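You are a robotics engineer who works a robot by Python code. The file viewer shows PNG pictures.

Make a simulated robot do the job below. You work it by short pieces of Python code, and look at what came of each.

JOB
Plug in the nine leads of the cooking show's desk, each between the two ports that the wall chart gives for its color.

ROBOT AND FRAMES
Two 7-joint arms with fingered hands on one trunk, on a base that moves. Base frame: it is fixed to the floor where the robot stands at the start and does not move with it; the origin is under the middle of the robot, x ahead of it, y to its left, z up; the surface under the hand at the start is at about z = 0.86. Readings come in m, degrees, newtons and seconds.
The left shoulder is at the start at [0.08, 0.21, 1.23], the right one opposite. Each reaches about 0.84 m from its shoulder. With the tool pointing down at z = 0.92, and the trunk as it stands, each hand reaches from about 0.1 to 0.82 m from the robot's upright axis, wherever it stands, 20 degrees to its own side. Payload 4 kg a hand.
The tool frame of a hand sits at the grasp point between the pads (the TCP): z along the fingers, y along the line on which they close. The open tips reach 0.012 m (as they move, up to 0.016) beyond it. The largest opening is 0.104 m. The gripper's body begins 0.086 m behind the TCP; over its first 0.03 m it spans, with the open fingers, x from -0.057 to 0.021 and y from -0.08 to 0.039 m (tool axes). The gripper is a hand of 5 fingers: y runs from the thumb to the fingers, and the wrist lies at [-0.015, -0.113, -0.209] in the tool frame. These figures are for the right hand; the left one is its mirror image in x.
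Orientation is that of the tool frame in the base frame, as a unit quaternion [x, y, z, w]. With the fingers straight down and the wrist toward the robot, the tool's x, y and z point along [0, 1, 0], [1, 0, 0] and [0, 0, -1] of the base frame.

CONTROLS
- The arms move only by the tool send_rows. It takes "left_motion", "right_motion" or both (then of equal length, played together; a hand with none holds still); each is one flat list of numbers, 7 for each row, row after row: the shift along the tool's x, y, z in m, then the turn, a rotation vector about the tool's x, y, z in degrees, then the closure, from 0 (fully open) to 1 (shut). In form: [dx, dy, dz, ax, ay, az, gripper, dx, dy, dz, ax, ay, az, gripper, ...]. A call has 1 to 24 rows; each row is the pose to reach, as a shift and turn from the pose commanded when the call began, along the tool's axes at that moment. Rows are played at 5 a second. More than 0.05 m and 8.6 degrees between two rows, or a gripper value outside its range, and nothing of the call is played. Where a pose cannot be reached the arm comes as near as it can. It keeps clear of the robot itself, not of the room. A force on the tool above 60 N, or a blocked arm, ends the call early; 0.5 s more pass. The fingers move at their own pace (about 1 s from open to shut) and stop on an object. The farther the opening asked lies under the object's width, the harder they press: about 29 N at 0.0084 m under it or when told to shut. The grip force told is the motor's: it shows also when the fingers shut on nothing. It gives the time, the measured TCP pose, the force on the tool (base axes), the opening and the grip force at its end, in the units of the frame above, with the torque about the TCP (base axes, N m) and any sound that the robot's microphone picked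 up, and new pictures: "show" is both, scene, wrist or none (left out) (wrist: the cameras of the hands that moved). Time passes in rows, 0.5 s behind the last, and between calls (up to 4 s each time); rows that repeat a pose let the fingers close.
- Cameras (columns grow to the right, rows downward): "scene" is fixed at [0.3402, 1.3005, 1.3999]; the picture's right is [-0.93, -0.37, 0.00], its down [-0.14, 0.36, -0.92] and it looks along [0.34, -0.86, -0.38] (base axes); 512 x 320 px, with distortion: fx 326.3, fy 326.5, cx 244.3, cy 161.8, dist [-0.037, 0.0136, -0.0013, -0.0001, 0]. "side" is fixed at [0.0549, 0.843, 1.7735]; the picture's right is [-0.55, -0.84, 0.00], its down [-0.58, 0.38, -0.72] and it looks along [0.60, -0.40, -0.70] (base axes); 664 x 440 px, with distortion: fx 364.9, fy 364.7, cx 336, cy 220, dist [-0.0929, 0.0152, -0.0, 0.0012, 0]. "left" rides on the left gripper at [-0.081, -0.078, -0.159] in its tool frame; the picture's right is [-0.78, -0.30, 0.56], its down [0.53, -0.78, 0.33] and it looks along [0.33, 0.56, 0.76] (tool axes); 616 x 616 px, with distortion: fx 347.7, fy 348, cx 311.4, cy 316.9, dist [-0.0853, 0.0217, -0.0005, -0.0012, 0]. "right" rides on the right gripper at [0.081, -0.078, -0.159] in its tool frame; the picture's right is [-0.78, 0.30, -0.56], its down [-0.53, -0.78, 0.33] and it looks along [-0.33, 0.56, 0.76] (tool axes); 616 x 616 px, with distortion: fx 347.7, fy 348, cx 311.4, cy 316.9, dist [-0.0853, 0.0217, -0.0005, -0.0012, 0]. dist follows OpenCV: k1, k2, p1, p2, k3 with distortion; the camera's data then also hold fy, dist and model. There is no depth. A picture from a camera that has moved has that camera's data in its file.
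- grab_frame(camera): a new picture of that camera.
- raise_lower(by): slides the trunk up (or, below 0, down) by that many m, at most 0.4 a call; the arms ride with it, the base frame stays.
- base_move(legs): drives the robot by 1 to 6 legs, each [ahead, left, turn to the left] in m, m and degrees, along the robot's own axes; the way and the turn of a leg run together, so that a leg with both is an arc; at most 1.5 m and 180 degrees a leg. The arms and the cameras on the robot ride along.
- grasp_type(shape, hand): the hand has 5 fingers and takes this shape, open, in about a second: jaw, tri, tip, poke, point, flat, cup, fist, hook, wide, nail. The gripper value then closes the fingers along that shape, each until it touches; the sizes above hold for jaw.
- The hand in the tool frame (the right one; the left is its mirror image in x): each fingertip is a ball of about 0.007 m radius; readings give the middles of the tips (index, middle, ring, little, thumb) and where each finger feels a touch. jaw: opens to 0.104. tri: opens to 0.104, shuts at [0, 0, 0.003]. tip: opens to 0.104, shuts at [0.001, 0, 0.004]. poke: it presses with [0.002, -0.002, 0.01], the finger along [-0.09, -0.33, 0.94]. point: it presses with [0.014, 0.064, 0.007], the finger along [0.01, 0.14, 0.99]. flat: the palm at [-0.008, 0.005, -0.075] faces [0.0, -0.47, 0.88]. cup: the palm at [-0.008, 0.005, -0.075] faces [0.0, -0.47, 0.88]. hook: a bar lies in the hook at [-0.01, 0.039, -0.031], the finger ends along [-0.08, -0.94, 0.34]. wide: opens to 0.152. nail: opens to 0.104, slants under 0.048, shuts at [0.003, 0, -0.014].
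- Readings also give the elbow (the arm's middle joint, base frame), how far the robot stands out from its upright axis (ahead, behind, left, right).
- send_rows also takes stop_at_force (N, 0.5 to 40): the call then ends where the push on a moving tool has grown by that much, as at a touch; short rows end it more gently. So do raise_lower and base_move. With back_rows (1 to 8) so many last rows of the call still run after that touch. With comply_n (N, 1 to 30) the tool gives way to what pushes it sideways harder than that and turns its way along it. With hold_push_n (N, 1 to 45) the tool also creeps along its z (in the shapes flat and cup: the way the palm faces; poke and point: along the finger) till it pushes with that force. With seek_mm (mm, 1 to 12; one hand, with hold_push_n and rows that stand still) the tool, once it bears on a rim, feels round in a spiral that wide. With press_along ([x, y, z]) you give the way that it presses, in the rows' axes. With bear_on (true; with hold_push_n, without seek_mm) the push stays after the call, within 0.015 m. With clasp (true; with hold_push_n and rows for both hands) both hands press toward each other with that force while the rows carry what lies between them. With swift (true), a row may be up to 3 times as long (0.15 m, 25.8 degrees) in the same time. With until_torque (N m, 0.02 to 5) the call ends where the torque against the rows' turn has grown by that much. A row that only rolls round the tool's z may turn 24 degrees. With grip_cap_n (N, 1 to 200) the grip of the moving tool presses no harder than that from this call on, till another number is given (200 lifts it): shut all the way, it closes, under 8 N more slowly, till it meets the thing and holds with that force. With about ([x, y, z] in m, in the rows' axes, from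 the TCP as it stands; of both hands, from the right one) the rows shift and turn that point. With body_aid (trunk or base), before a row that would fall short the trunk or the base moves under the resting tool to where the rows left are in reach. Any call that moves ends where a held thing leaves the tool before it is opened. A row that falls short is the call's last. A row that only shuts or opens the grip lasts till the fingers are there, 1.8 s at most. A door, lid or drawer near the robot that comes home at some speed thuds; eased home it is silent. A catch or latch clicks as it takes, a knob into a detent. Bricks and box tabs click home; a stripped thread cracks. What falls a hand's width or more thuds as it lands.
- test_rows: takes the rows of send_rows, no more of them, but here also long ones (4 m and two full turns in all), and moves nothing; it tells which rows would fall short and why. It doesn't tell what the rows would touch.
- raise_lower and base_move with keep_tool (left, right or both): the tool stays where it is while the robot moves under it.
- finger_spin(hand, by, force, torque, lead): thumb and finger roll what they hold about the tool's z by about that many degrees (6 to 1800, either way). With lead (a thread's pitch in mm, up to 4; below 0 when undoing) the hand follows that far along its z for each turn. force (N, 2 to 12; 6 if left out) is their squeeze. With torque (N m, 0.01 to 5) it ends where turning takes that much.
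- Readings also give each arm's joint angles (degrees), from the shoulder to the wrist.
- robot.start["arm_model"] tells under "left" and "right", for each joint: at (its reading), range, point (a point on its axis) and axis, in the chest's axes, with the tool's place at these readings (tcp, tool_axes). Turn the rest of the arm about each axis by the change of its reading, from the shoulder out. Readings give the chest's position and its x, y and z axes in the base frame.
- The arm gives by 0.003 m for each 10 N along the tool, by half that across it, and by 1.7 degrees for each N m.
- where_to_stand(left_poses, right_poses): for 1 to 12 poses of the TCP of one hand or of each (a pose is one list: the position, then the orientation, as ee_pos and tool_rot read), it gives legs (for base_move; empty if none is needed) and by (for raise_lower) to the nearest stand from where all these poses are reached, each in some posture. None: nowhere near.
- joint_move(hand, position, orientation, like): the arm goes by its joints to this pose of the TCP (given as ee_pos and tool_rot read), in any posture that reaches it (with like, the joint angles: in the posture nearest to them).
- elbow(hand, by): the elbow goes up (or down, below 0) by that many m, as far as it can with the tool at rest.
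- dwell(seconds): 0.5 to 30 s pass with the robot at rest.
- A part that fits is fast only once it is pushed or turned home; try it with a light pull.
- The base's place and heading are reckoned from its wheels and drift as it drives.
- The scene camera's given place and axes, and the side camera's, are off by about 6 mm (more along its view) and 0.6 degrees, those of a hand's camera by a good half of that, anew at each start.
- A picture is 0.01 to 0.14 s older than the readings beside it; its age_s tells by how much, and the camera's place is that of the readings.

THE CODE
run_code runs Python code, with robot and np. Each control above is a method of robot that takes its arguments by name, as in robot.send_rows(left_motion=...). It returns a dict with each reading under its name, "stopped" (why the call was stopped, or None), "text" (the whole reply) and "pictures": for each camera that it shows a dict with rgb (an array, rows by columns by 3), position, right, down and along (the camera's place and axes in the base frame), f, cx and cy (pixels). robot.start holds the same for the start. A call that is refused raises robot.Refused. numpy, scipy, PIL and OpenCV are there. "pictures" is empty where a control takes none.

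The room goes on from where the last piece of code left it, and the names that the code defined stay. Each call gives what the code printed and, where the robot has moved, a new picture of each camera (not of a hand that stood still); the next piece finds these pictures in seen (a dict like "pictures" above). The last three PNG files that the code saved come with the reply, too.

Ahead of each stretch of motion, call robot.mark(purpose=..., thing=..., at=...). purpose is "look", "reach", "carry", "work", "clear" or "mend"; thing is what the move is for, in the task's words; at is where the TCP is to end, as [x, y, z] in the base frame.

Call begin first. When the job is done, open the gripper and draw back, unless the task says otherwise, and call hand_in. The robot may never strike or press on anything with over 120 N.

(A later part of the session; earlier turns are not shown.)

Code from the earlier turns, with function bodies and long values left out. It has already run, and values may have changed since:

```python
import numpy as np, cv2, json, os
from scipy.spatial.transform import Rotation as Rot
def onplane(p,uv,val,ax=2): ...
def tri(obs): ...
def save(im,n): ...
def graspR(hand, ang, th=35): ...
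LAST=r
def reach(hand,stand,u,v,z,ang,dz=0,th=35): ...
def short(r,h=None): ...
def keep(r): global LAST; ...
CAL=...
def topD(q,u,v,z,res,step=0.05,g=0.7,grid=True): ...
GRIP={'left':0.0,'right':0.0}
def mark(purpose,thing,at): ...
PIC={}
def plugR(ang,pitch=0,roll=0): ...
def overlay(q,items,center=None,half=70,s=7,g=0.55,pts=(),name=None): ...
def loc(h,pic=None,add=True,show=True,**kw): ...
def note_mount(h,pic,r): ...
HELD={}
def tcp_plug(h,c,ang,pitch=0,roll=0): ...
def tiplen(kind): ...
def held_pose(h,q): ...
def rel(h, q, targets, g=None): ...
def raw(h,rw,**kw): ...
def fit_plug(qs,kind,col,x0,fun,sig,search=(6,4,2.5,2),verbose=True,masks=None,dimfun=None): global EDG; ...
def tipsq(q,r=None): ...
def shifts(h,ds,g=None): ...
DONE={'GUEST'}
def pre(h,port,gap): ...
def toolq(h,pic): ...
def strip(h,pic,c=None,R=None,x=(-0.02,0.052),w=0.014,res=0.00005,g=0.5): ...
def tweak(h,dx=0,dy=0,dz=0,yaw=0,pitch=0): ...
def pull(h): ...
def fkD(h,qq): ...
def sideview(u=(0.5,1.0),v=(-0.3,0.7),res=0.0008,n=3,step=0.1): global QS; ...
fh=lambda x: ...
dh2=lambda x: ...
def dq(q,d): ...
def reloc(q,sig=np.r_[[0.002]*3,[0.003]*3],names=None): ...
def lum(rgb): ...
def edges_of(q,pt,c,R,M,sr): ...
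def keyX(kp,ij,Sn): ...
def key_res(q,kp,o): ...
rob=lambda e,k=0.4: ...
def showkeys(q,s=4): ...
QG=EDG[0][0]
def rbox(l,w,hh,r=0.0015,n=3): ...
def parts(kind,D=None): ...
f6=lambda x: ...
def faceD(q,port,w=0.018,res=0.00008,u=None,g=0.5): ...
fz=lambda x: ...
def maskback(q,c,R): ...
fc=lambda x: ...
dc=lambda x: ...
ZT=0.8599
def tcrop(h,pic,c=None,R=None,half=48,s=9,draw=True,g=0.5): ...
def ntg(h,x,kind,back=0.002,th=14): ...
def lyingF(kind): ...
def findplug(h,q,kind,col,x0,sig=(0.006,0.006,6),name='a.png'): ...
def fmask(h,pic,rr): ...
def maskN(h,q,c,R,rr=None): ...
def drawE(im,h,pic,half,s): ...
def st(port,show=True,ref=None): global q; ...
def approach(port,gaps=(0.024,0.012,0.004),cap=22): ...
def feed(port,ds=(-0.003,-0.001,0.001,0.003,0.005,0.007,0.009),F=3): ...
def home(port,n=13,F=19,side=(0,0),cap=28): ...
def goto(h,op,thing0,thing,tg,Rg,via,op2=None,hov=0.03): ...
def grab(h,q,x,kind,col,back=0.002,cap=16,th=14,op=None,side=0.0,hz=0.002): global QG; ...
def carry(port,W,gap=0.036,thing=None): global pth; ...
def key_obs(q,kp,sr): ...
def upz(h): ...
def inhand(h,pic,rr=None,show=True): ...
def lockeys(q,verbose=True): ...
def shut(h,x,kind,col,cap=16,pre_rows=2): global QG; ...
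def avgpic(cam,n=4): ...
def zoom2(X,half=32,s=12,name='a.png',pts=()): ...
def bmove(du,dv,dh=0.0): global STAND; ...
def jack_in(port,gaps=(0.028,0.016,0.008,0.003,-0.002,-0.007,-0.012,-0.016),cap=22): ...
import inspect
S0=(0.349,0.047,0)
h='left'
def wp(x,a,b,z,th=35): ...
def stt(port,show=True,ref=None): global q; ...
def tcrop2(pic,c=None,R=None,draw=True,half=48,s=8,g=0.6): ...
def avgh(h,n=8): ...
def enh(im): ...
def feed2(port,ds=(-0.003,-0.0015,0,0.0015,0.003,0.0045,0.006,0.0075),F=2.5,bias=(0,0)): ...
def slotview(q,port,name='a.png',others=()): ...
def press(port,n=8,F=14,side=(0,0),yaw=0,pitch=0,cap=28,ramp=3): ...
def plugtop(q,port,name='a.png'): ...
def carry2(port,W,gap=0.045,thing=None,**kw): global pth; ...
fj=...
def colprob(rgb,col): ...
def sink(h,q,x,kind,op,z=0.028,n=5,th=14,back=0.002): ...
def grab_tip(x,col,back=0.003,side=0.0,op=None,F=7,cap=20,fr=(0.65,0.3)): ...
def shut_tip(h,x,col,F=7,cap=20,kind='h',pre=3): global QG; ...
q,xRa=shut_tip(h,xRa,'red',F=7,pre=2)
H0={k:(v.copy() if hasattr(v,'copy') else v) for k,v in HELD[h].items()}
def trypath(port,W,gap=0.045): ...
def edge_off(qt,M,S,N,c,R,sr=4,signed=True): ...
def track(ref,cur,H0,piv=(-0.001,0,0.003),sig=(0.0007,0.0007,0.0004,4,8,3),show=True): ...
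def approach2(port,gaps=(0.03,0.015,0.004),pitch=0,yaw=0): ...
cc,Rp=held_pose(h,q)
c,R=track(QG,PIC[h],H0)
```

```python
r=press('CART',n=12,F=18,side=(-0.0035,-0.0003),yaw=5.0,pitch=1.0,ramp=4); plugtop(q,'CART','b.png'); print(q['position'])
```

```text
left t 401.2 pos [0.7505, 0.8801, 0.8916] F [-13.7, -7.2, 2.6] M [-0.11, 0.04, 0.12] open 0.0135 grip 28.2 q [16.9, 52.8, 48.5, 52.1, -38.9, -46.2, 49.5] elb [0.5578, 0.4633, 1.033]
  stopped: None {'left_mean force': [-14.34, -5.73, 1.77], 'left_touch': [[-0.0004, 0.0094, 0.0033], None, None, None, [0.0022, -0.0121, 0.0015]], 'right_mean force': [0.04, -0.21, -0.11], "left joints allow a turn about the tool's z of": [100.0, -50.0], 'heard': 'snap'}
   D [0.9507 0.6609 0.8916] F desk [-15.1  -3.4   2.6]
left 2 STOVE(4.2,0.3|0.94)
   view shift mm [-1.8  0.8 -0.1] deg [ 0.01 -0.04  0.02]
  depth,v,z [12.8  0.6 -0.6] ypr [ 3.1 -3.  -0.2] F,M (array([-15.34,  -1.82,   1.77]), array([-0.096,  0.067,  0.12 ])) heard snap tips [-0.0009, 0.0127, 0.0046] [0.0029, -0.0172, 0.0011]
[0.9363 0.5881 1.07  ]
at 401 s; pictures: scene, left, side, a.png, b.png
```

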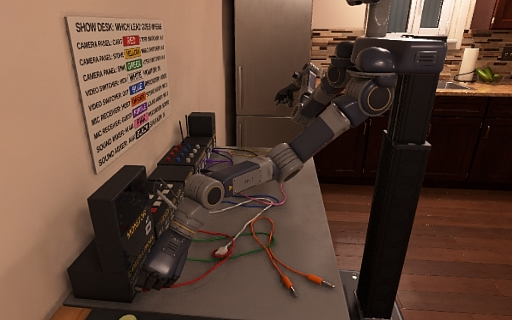

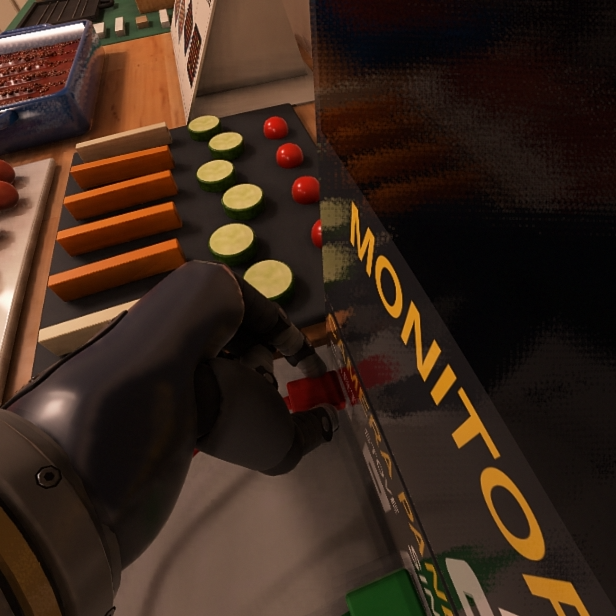

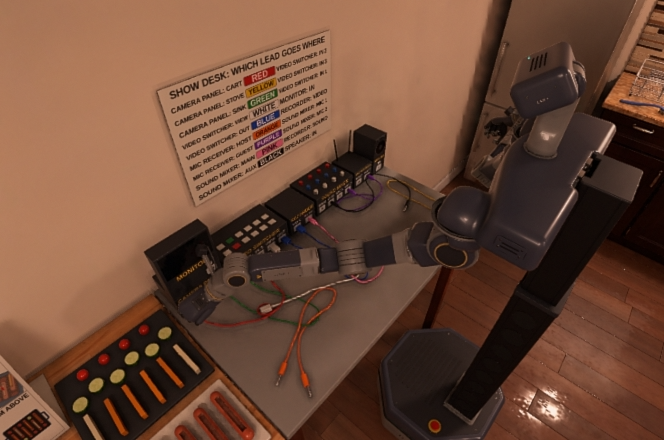

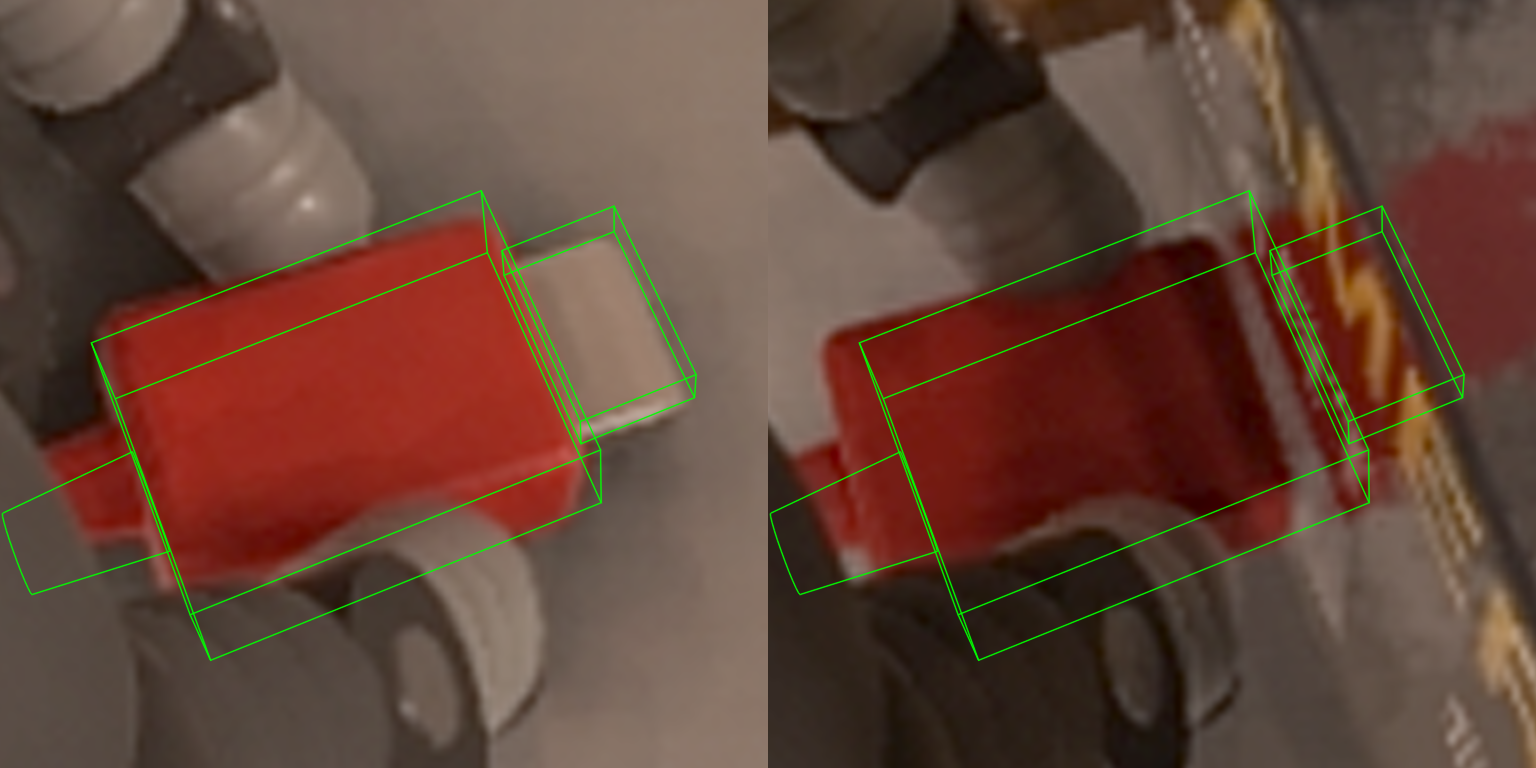

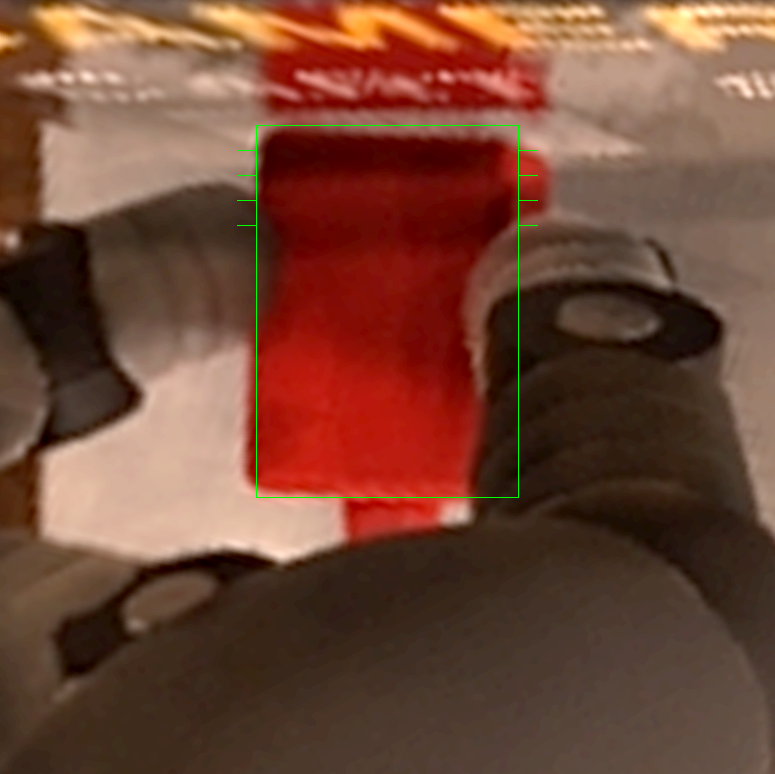

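```python
r=pull(h)
save(sideview(),'b.png'); save(topD(avgpic('scene'),(0.5,1.0),(-0.3,0.7),ZT+0.005,0.0008,step=0.1,g=0.6),'c.png')
```

```text
left t 402.6 pos [0.7483, 0.8779, 0.8894] F [5.8, 3.5, -0.2] M [0.04, 0.0, 0.04] open 0.0134 grip 28.1 q [15.9, 51.0, 48.9, 55.6, -36.0, -46.7, 47.1] elb [0.5552, 0.4568, 1.0265]
  stopped: None {'left_mean force': [0.56, 1.42, -0.14], 'left_touch': [[-0.0016, 0.0089, 0.0041], None, None, None, [-0.0016, -0.0116, 0.003]], 'right_mean force': [0.07, 0.08, -0.01], "left joints allow a turn about the tool's z of": [110.0, -60.0]}
   D [0.948  0.6593 0.8894] F desk [ 6.5  1.9 -0.2]
pull [ 6.51  1.88 -0.2 ] moved mm -2.7
at 403 s; pictures: scene, left, side, b.png, c.png
```

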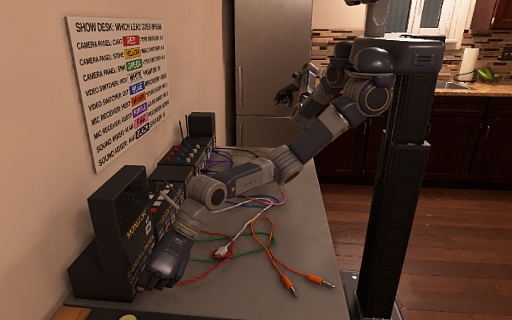

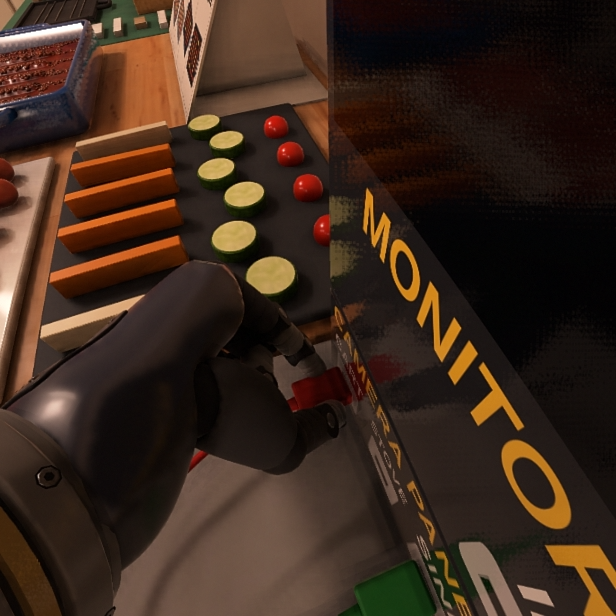

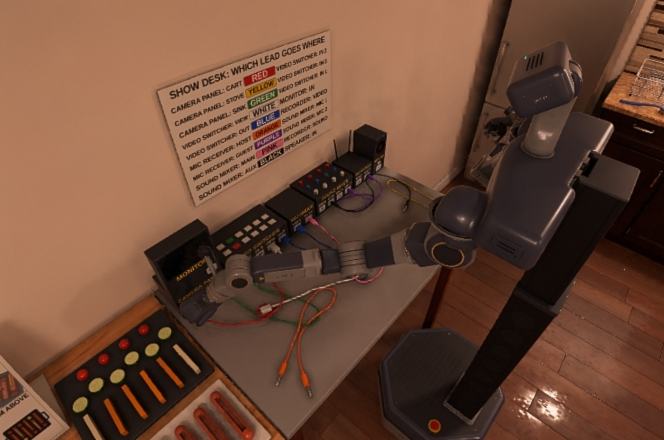

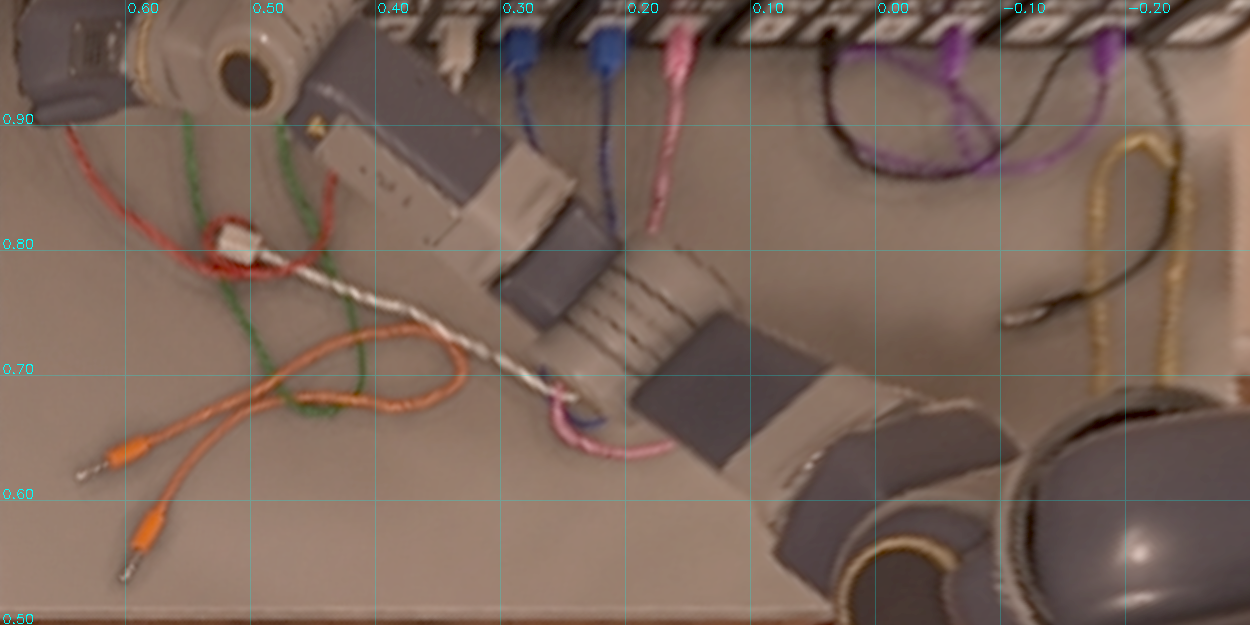

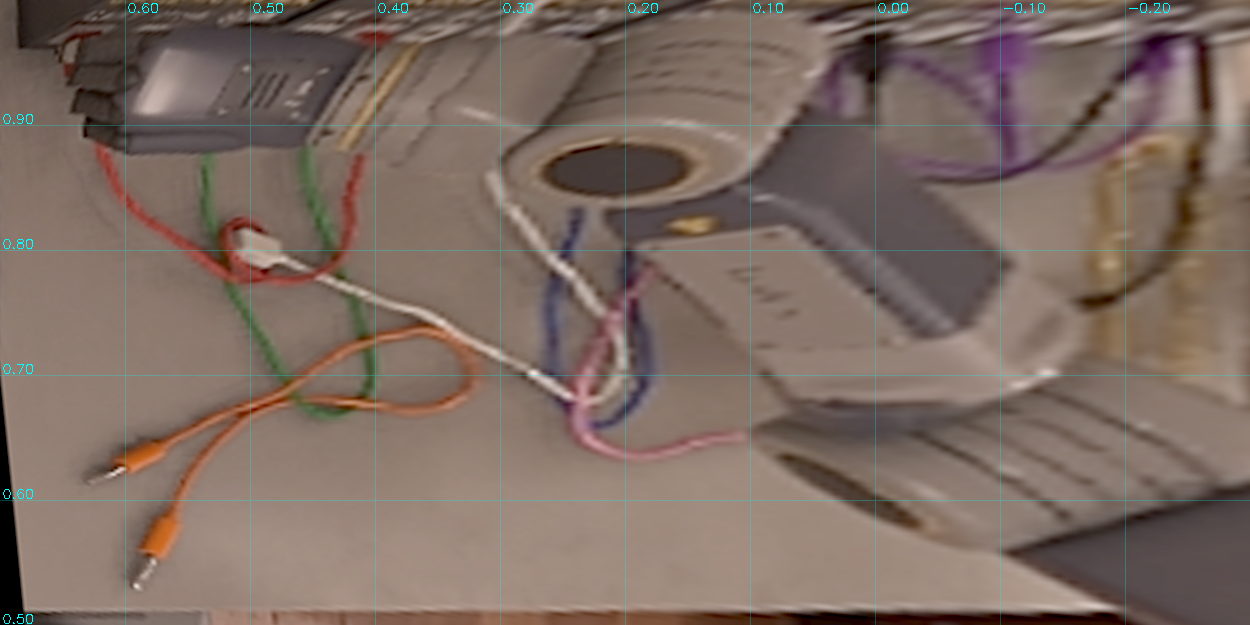

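```python
DONE.add('CART'); TH=14
tg,Rg=ntg(h,[0.642,-0.058,-97],'j')
print(reach('left',S0,0.642,-0.058,0.856,-97,dz=-0.005,th=14))
q=goto(h,0.028,'red lead','pink lead',tg,Rg,[((0.885,0.635,0.945),graspR(h,-2,34)),((0.80,0.40,0.975),graspR(h,-25,28)),((0.73,0.13,0.965),graspR(h,-65,19))],op2=0.028,hov=0.07)
r=keep(robot.grasp_type(shape='nail',hand='left')); short(r,h); GRIP[h]=0.0
avgh(h,2); q=loc(h,add=False); save(sideview(),'b.png')
xP2=fit_plug(q,'j','pink',[0.642,-0.058,-97],fj,[0.01,0.01,8],search=(14,9,6,4,2.5,2))
overlay(q,[('j',)+fj(xP2)],half=110,s=4,name='a.png',pts=tipsq(q));
```

```text
33
left t 406.2 pos [0.7361, 0.8763, 0.9135] F [0.2, 0.1, -0.2] M [-0.04, 0.01, 0.03] open 0.0288 grip 0.1 q [15.4, 51.6, 48.9, 60.3, -34.9, -51.4, 44.9] elb [0.5581, 0.4548, 1.0284]
  stopped: None {"left joints allow a turn about the tool's z of": [120.0, -70.0]}
   D [0.9358 0.6609 0.9135] err mm [-4.2  1.6  0.1] deg [-0.3  0.   0.4] rows 4
left t 411.0 pos [0.6382, 0.1054, 0.9232] F [1.0, 0.6, 0.7] M [0.01, 0.0, 0.04] open 0.0289 grip 0.0 q [-67.7, 9.7, 2.9, 117.7, -24.6, -95.0, 53.4] elb [0.3706, 0.3277, 0.926]
  stopped: None {"left joints allow a turn about the tool's z of": [270.0, -140.0]}
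   D [ 0.6414 -0.0583  0.9232] err mm [-2.1 -0.7  1.2] deg [ 0.2  0.3 -0.3] rows 22
left 2 MAIN(-0.3,-1.3|0.99) MIC1(-0.3,-1.2|0.99) HOST(-0.3,-0.9|0.95) SPK(-0.5,-0.9|0.99)
   view shift mm [-1.3  0.1 -0.2] deg [-0.05  0.03 -0.05]
left t 411.9 pos [0.6374, 0.1058, 0.9224] F [-0.7, 0.5, -0.7] M [-0.01, 0.01, 0.01] open 0.0973 grip 0.0 q [-67.7, 9.6, 2.9, 117.9, -24.6, -95.1, 53.5] elb [0.3706, 0.3277, 0.926]
left 2 MAIN(0.2,0.3|0.99) MIC1(0.0,0.4|0.99) HOST(0.1,0.5|0.95) SPK(-0.5,0.4|0.99)
   view shift mm [-0.5 -0.1  0.5] deg [0.02 0.   0.04]
pink fit [  0.6423  -0.0503 -95.7657] n 99 inl 84 med px 0.32
crop origin 223 302 scale 4
at 413 s; pictures: scene, left, side, b.png, a.png
```

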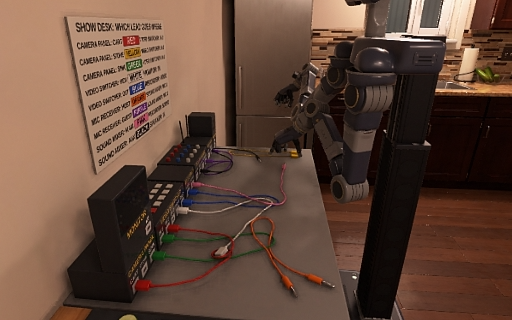

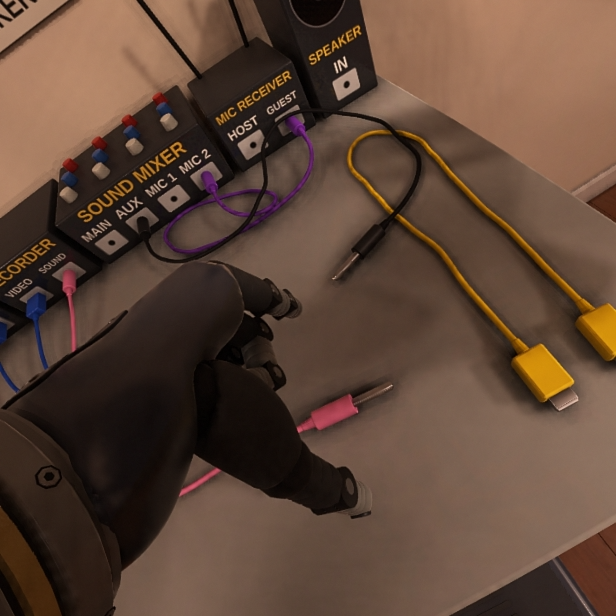

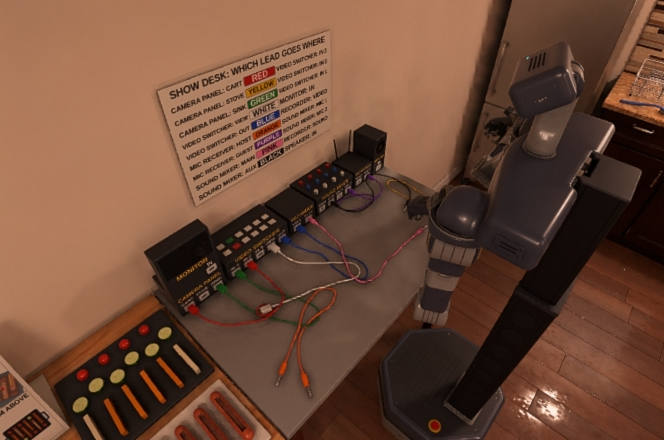

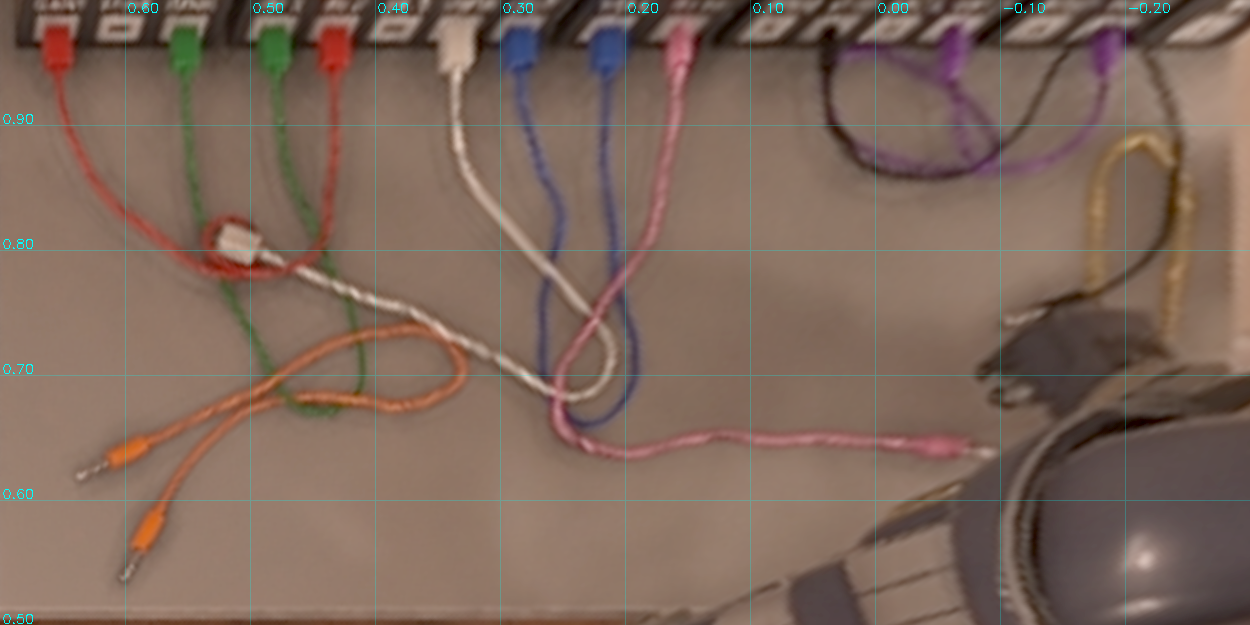

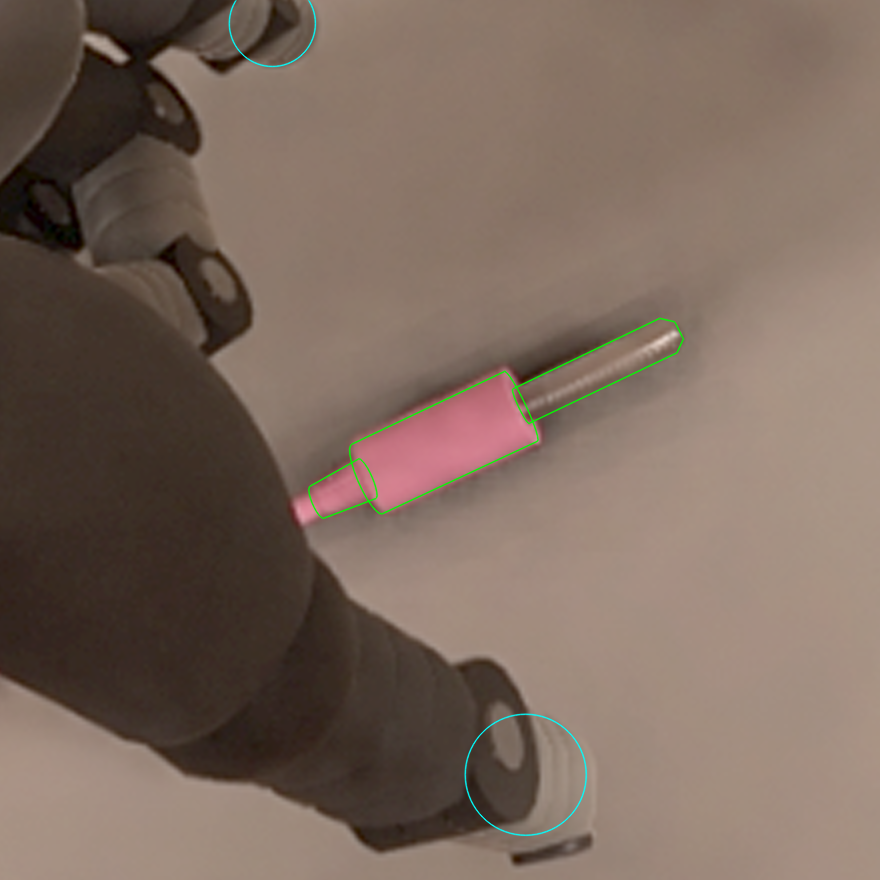

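```python
qt=toolq('left',PIC['left'])
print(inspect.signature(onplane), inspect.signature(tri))
def ray(qt,uv):
    K=np.array([[qt['f'],0,qt['cx']],[0,qt['fy'],qt['cy']],[0,0,1]]); n=cv2.undistortPoints(np.array([[uv]],float),K,np.array(qt['dist']))[0,0]
    d=qt['right']*n[0]+qt['down']*n[1]+qt['along']; return d/np.linalg.norm(d)
for name,uv,xs in (('screw',(332,440),(-0.008,-0.011,-0.014)),('joint far corner',(333,458),(-0.008,-0.011)),('mcp corner',(285,499),(-0.004,0.004,0.012))):
    d=ray(qt,uv)
    for x_ in xs:
        X=qt['position']+d*(x_-qt['position'][0])/d[0]; print(name,(X*1e3).round(1),'fwd',round((-0.97*X[0]+0.242*X[2])*1e3,1),'up',round((-0.242*X[0]-0.97*X[2])*1e3,1))
```

```text
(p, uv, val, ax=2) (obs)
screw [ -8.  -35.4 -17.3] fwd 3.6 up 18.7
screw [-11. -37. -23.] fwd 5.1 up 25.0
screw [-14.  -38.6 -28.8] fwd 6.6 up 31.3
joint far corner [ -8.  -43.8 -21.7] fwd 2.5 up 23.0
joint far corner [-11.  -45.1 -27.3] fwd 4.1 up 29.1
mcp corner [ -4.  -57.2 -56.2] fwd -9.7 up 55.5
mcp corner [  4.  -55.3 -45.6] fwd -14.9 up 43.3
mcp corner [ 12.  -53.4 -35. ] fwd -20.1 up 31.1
at 413 s; pictures: none, as the robot has not moved
```

```python
mark('reach','pink lead',ntg(h,xP2,'j')[0])
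q=sink(h,q,xP2,'j',0.021)
xP2=fit_plug(q,'j','pink',xP2,fj,[0.002,0.002,2],search=(4,2.5,2),masks=[fmask(h,q,LAST)])
q=grab(h,q,xP2,'j','pink',back=0.002,cap=20)
print(LAST.get('left_touch'),LAST['left_fingertips'],upz(h)); save(strip(h,q),'b.png')
```

```text
left t 414.3 pos [0.6396, 0.1138, 0.8798] F [0.6, 0.6, 0.4] M [0.0, 0.01, -0.02] open 0.0263 grip 3.8 q [-67.1, 3.3, 2.8, 114.4, -25.0, -86.6, 58.6] elb [0.3498, 0.3554, 0.9259]
  stopped: None {"left joints allow a turn about the tool's z of": [270.0, -180.0]}
   D [ 0.645  -0.0505  0.8798] F desk [0.7 0.4 0.4]
left 2 MAIN(0.4,1.3|0.99) MIC1(0.3,1.4|0.99) SPK(0.1,1.7|0.99)
   view shift mm [ 0.5 -0.5  0.7] deg [ 0.06 -0.01 -0.  ]
pink fit [  0.6427  -0.0501 -95.907 ] n 85 inl 54 med px 0.34
left t 415.6 pos [0.6397, 0.1131, 0.854] F [0.2, 0.1, 0.0] M [0.0, -0.03, -0.02] open 0.0201 grip 0.0 q [-66.9, 0.1, 2.5, 111.5, -25.3, -80.8, 60.8] elb [0.3405, 0.3727, 0.9229]
  stopped: None {"left joints allow a turn about the tool's z of": [270.0, -180.0]}
   D [ 0.6449 -0.0512  0.854 ] F desk [0.2 0.  0. ]
left t 417.3 pos [0.6378, 0.1142, 0.8524] F [0.0, 0.1, 2.1] M [0.04, -0.04, 0.03] open 0.0085 grip 12.1 q [-67.0, -0.1, 2.4, 111.4, -25.5, -80.5, 61.1] elb [0.3387, 0.3704, 0.9271]
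  stopped: None {'left_mean force': [-0.3, -0.16, 1.73], 'left_touch': [[-0.0023, 0.0067, -0.0135], None, None, None, [-0.0033, -0.0081, -0.0145]], 'right_mean force': [0.06, 0.15, -0.22], "left joints allow a turn about the tool's z of": [270.0, -180.0]}
   D [ 0.6433 -0.0497  0.8524] tips [-0.0034, 0.0104, -0.0135] [-0.0027, -0.0126, -0.0168]
left 2 MAIN(-0.4,1.5|0.99) MIC1(-0.6,1.5|0.99)
   view shift mm [ 0.1 -1.   0.5] deg [0.05 0.01 0.05]
pink fit [  0.6424  -0.0503 -97.7925] n 82 inl 57 med px 0.3
in hand: centre [ -3.8  -1.3 -13.3] skew yaw,pitch(-up),roll [-1.7 -0.1 -0.3]
[[-0.0023, 0.0067, -0.0135], None, None, None, [-0.0033, -0.0081, -0.0145]] [[-0.0034, 0.0104, -0.0135], [0.008, -0.0046, -0.0539], [0.0257, -0.007, -0.0602], [0.0358, -0.0068, -0.066], [-0.0027, -0.0126, -0.0168]] 0.013813120076827584
at 417 s; pictures: scene, left, side, a.png, b.png
```

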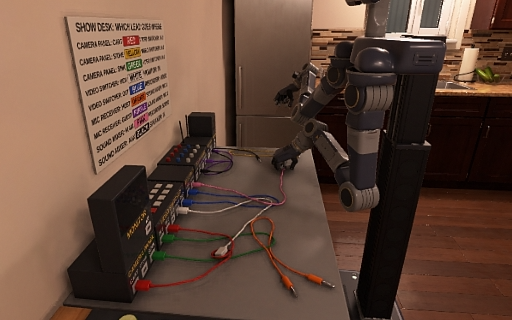

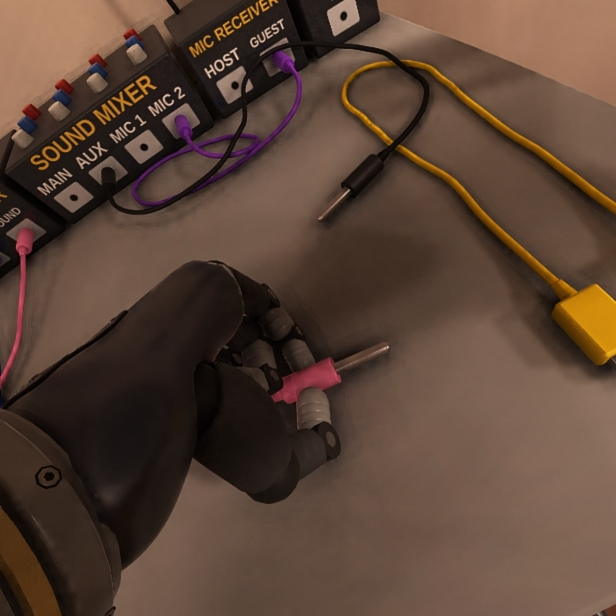

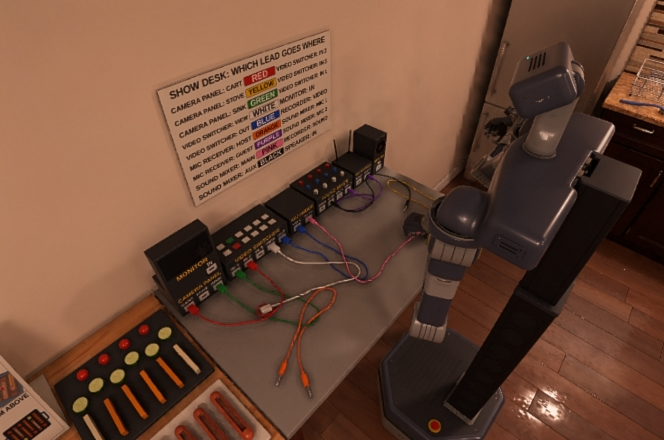

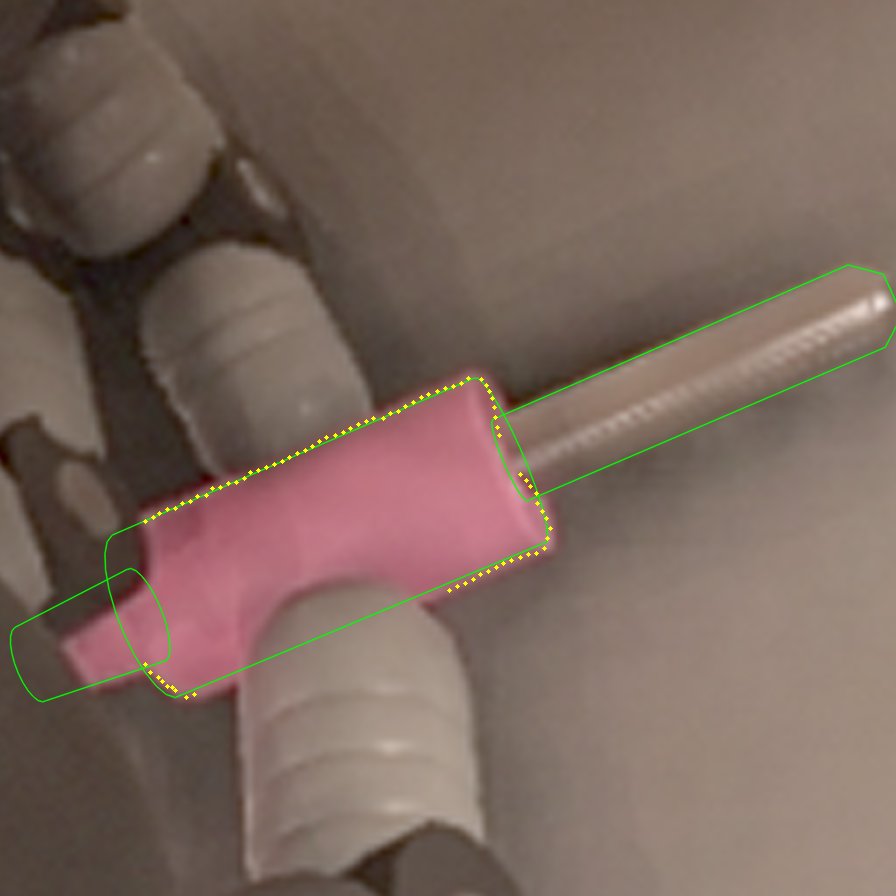

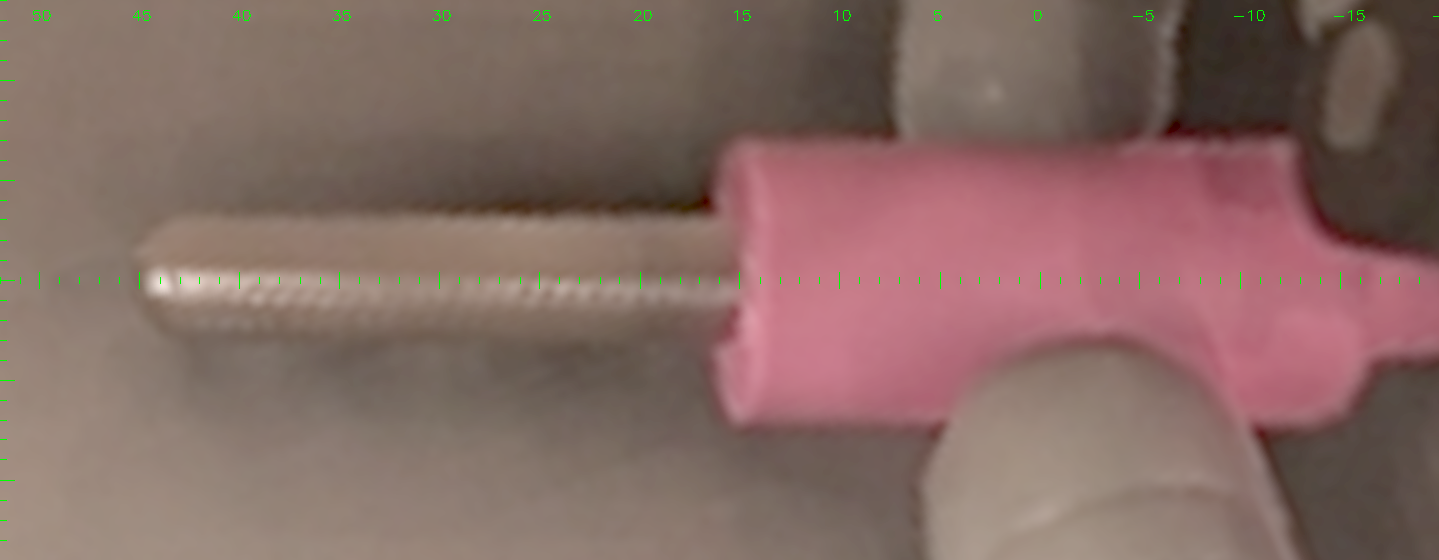

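```python
c,Rp=held_pose(h,q); H0={k:(v.copy() if hasattr(v,'copy') else v) for k,v in HELD[h].items()}
r=carry('MAIN',[(c+[0,0,0.010],-98),(c+[0.012,0.0,0.035],-93),((0.75,-0.03,0.92),-60),((0.835,0.06,0.908),-22)],gap=0.036)
avgh(h,4); st('MAIN'); save(np.vstack([strip(h,QG),strip(h,PIC[h])]),'c.png')
```

```text
left t 420.8 pos [0.8295, 0.3235, 0.8673] F [0.2, -0.5, 0.0] M [0.01, 0.01, -0.01] open 0.0079 grip 9.1 q [-44.1, 42.7, 19.6, 60.3, -53.5, -106.0, 114.1] elb [0.5124, 0.2526, 0.9906]
  stopped: None {'left_touch': [[-0.0034, 0.0061, -0.0134], None, None, None, [-0.0033, -0.0076, -0.0154]], "left joints allow a turn about the tool's z of": [310.0, -70.0]}
   D [0.8827 0.1028 0.8673] err mm [ 0.8  1.1 -1.8] deg [-0.2  0.3  0.1] rows 15
left 2 MAIN(0.2,0.6|0.97)
   view shift mm [0.  0.2 0.1] deg [ 0.01 -0.   -0.  ]
  depth,v,z [-36.    1.4  -2.5] ypr [-0.1  0.4 -0.2] F,M (array([ 0.06, -0.53,  0.  ]), array([ 0.012,  0.007, -0.01 ])) heard None tips [-0.0023, 0.0106, -0.0127] [-0.0023, -0.0131, -0.0147]
left 2 MAIN(0.3,0.4|0.97)
   view shift mm [-0.   0.2  0.1] deg [ 0. -0. -0.]
  depth,v,z [-36.1   0.9  -2.6] ypr [-0.2  0.3 -0.2] F,M (array([ 0.06, -0.53,  0.  ]), array([ 0.012,  0.007, -0.01 ])) heard None tips [-0.0023, 0.0106, -0.0127] [-0.0023, -0.0131, -0.0147]
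at 421 s; pictures: scene, left, side, b.png, a.png, c.png
```

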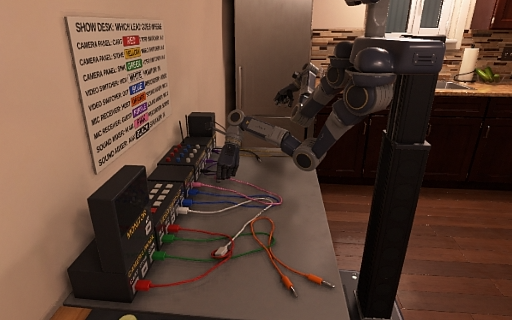

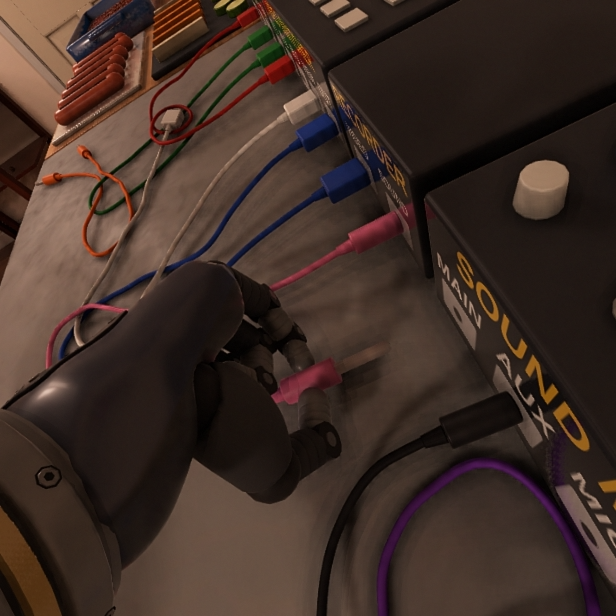

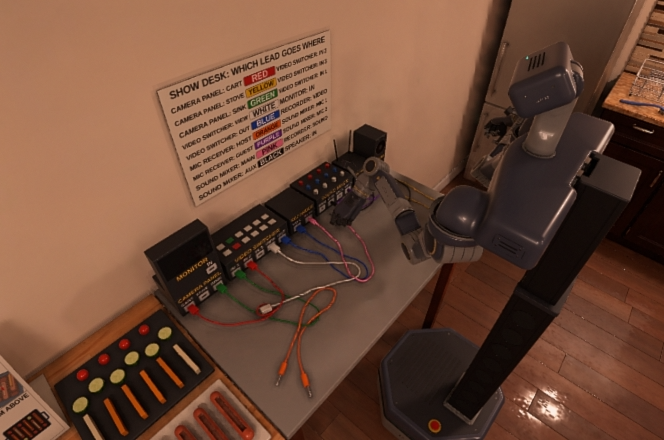

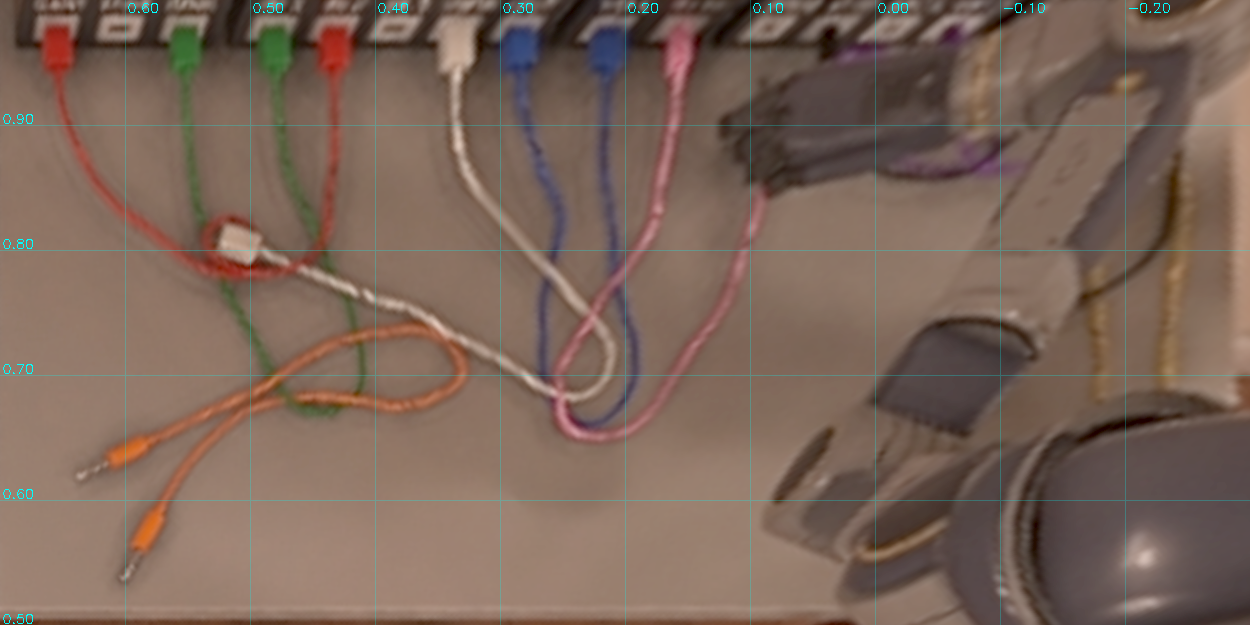

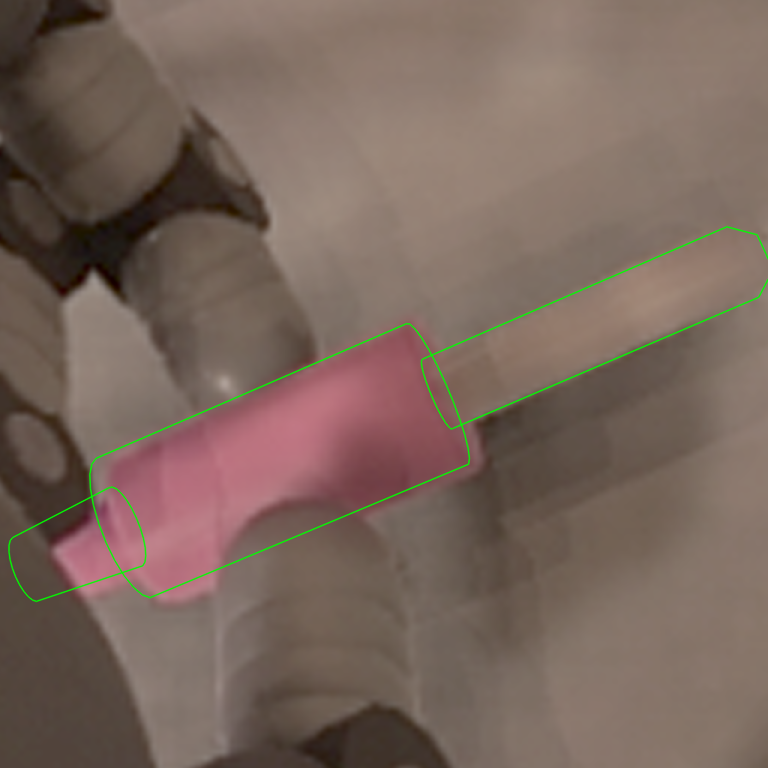

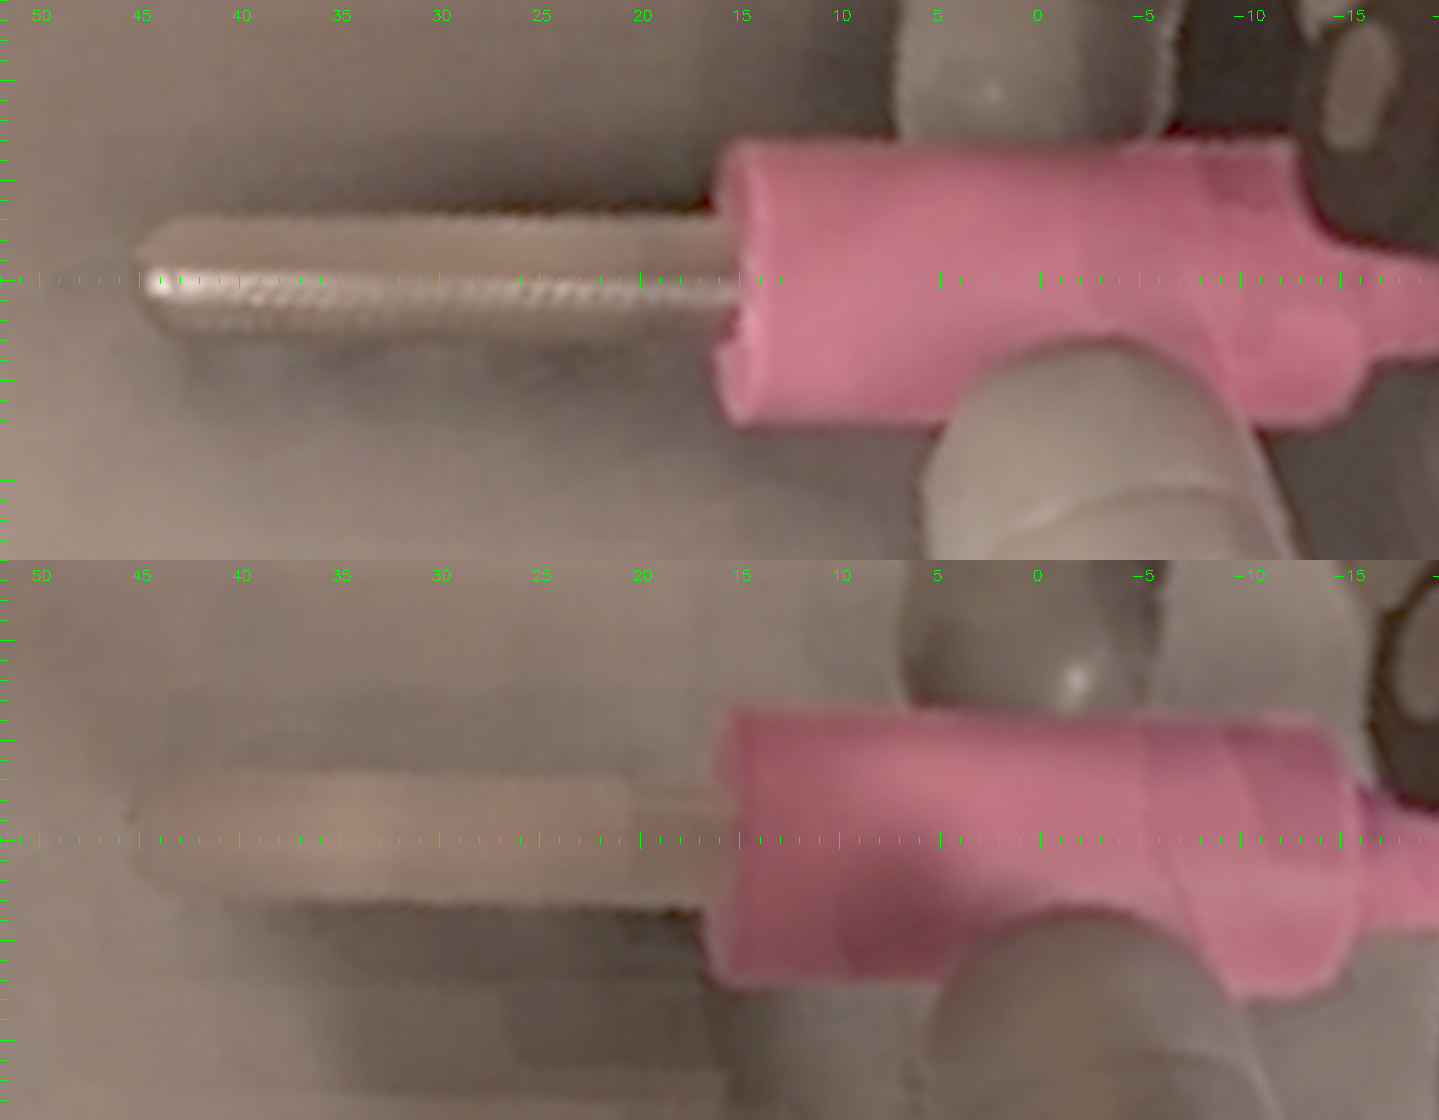

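```python
tweak(h,dx=0.0003,dy=-0.00055,dz=-0.0006,yaw=1.1,pitch=0.7)
r=jack_in('MAIN',gaps=(0.024,0.013,0.006,0.002,-0.002,-0.007,-0.012,-0.016),cap=22)
```

```text
left t 423.9 pos [0.8776, 0.3342, 0.8699] F [2.7, 1.3, -0.6] M [-0.03, 0.08, -0.01] open 0.0084 grip 14.2 q [-38.5, 51.1, 18.8, 46.5, -54.1, -100.3, 115.1] elb [0.5494, 0.2571, 1.0209]
  stopped: stopped in row 8 (left hand): the force on the tool changed by as much as was asked; the commanded pose now lies on the row's line, as far along as the tool got {'left_touch': [[-0.0031, 0.0059, -0.014], None, None, None, [-0.0023, -0.0078, -0.015]], "left joints allow a turn about the tool's z of": [270.0, -50.0], 'stopped in row 8 (left hand)': "the force on the tool changed by as much as was asked; the commanded pose now lies on the row's line, as far along as the tool got"}
   D [0.932  0.1007 0.8699] F desk [ 2.9  0.6 -0.6]
left 2 
   view shift mm [0. 0. 0.] deg [0. 0. 0.]
   keys n 444 med 0.1 shift mm [-0.1 -0.7 -1.2] [-0.07  0.   -0.02] size [-0.15  0.11]
  depth,v,z [13.6 -0.4  0.5] ypr [ 0.  -0.3 -0. ] F,M (array([ 2.94,  0.56, -0.6 ]), array([-0.008,  0.085, -0.01 ])) heard None tips [-0.0037, 0.01, -0.0143] [-0.0042, -0.0132, -0.0156]
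at 424 s; pictures: scene, left, side, a.png, b.png
```

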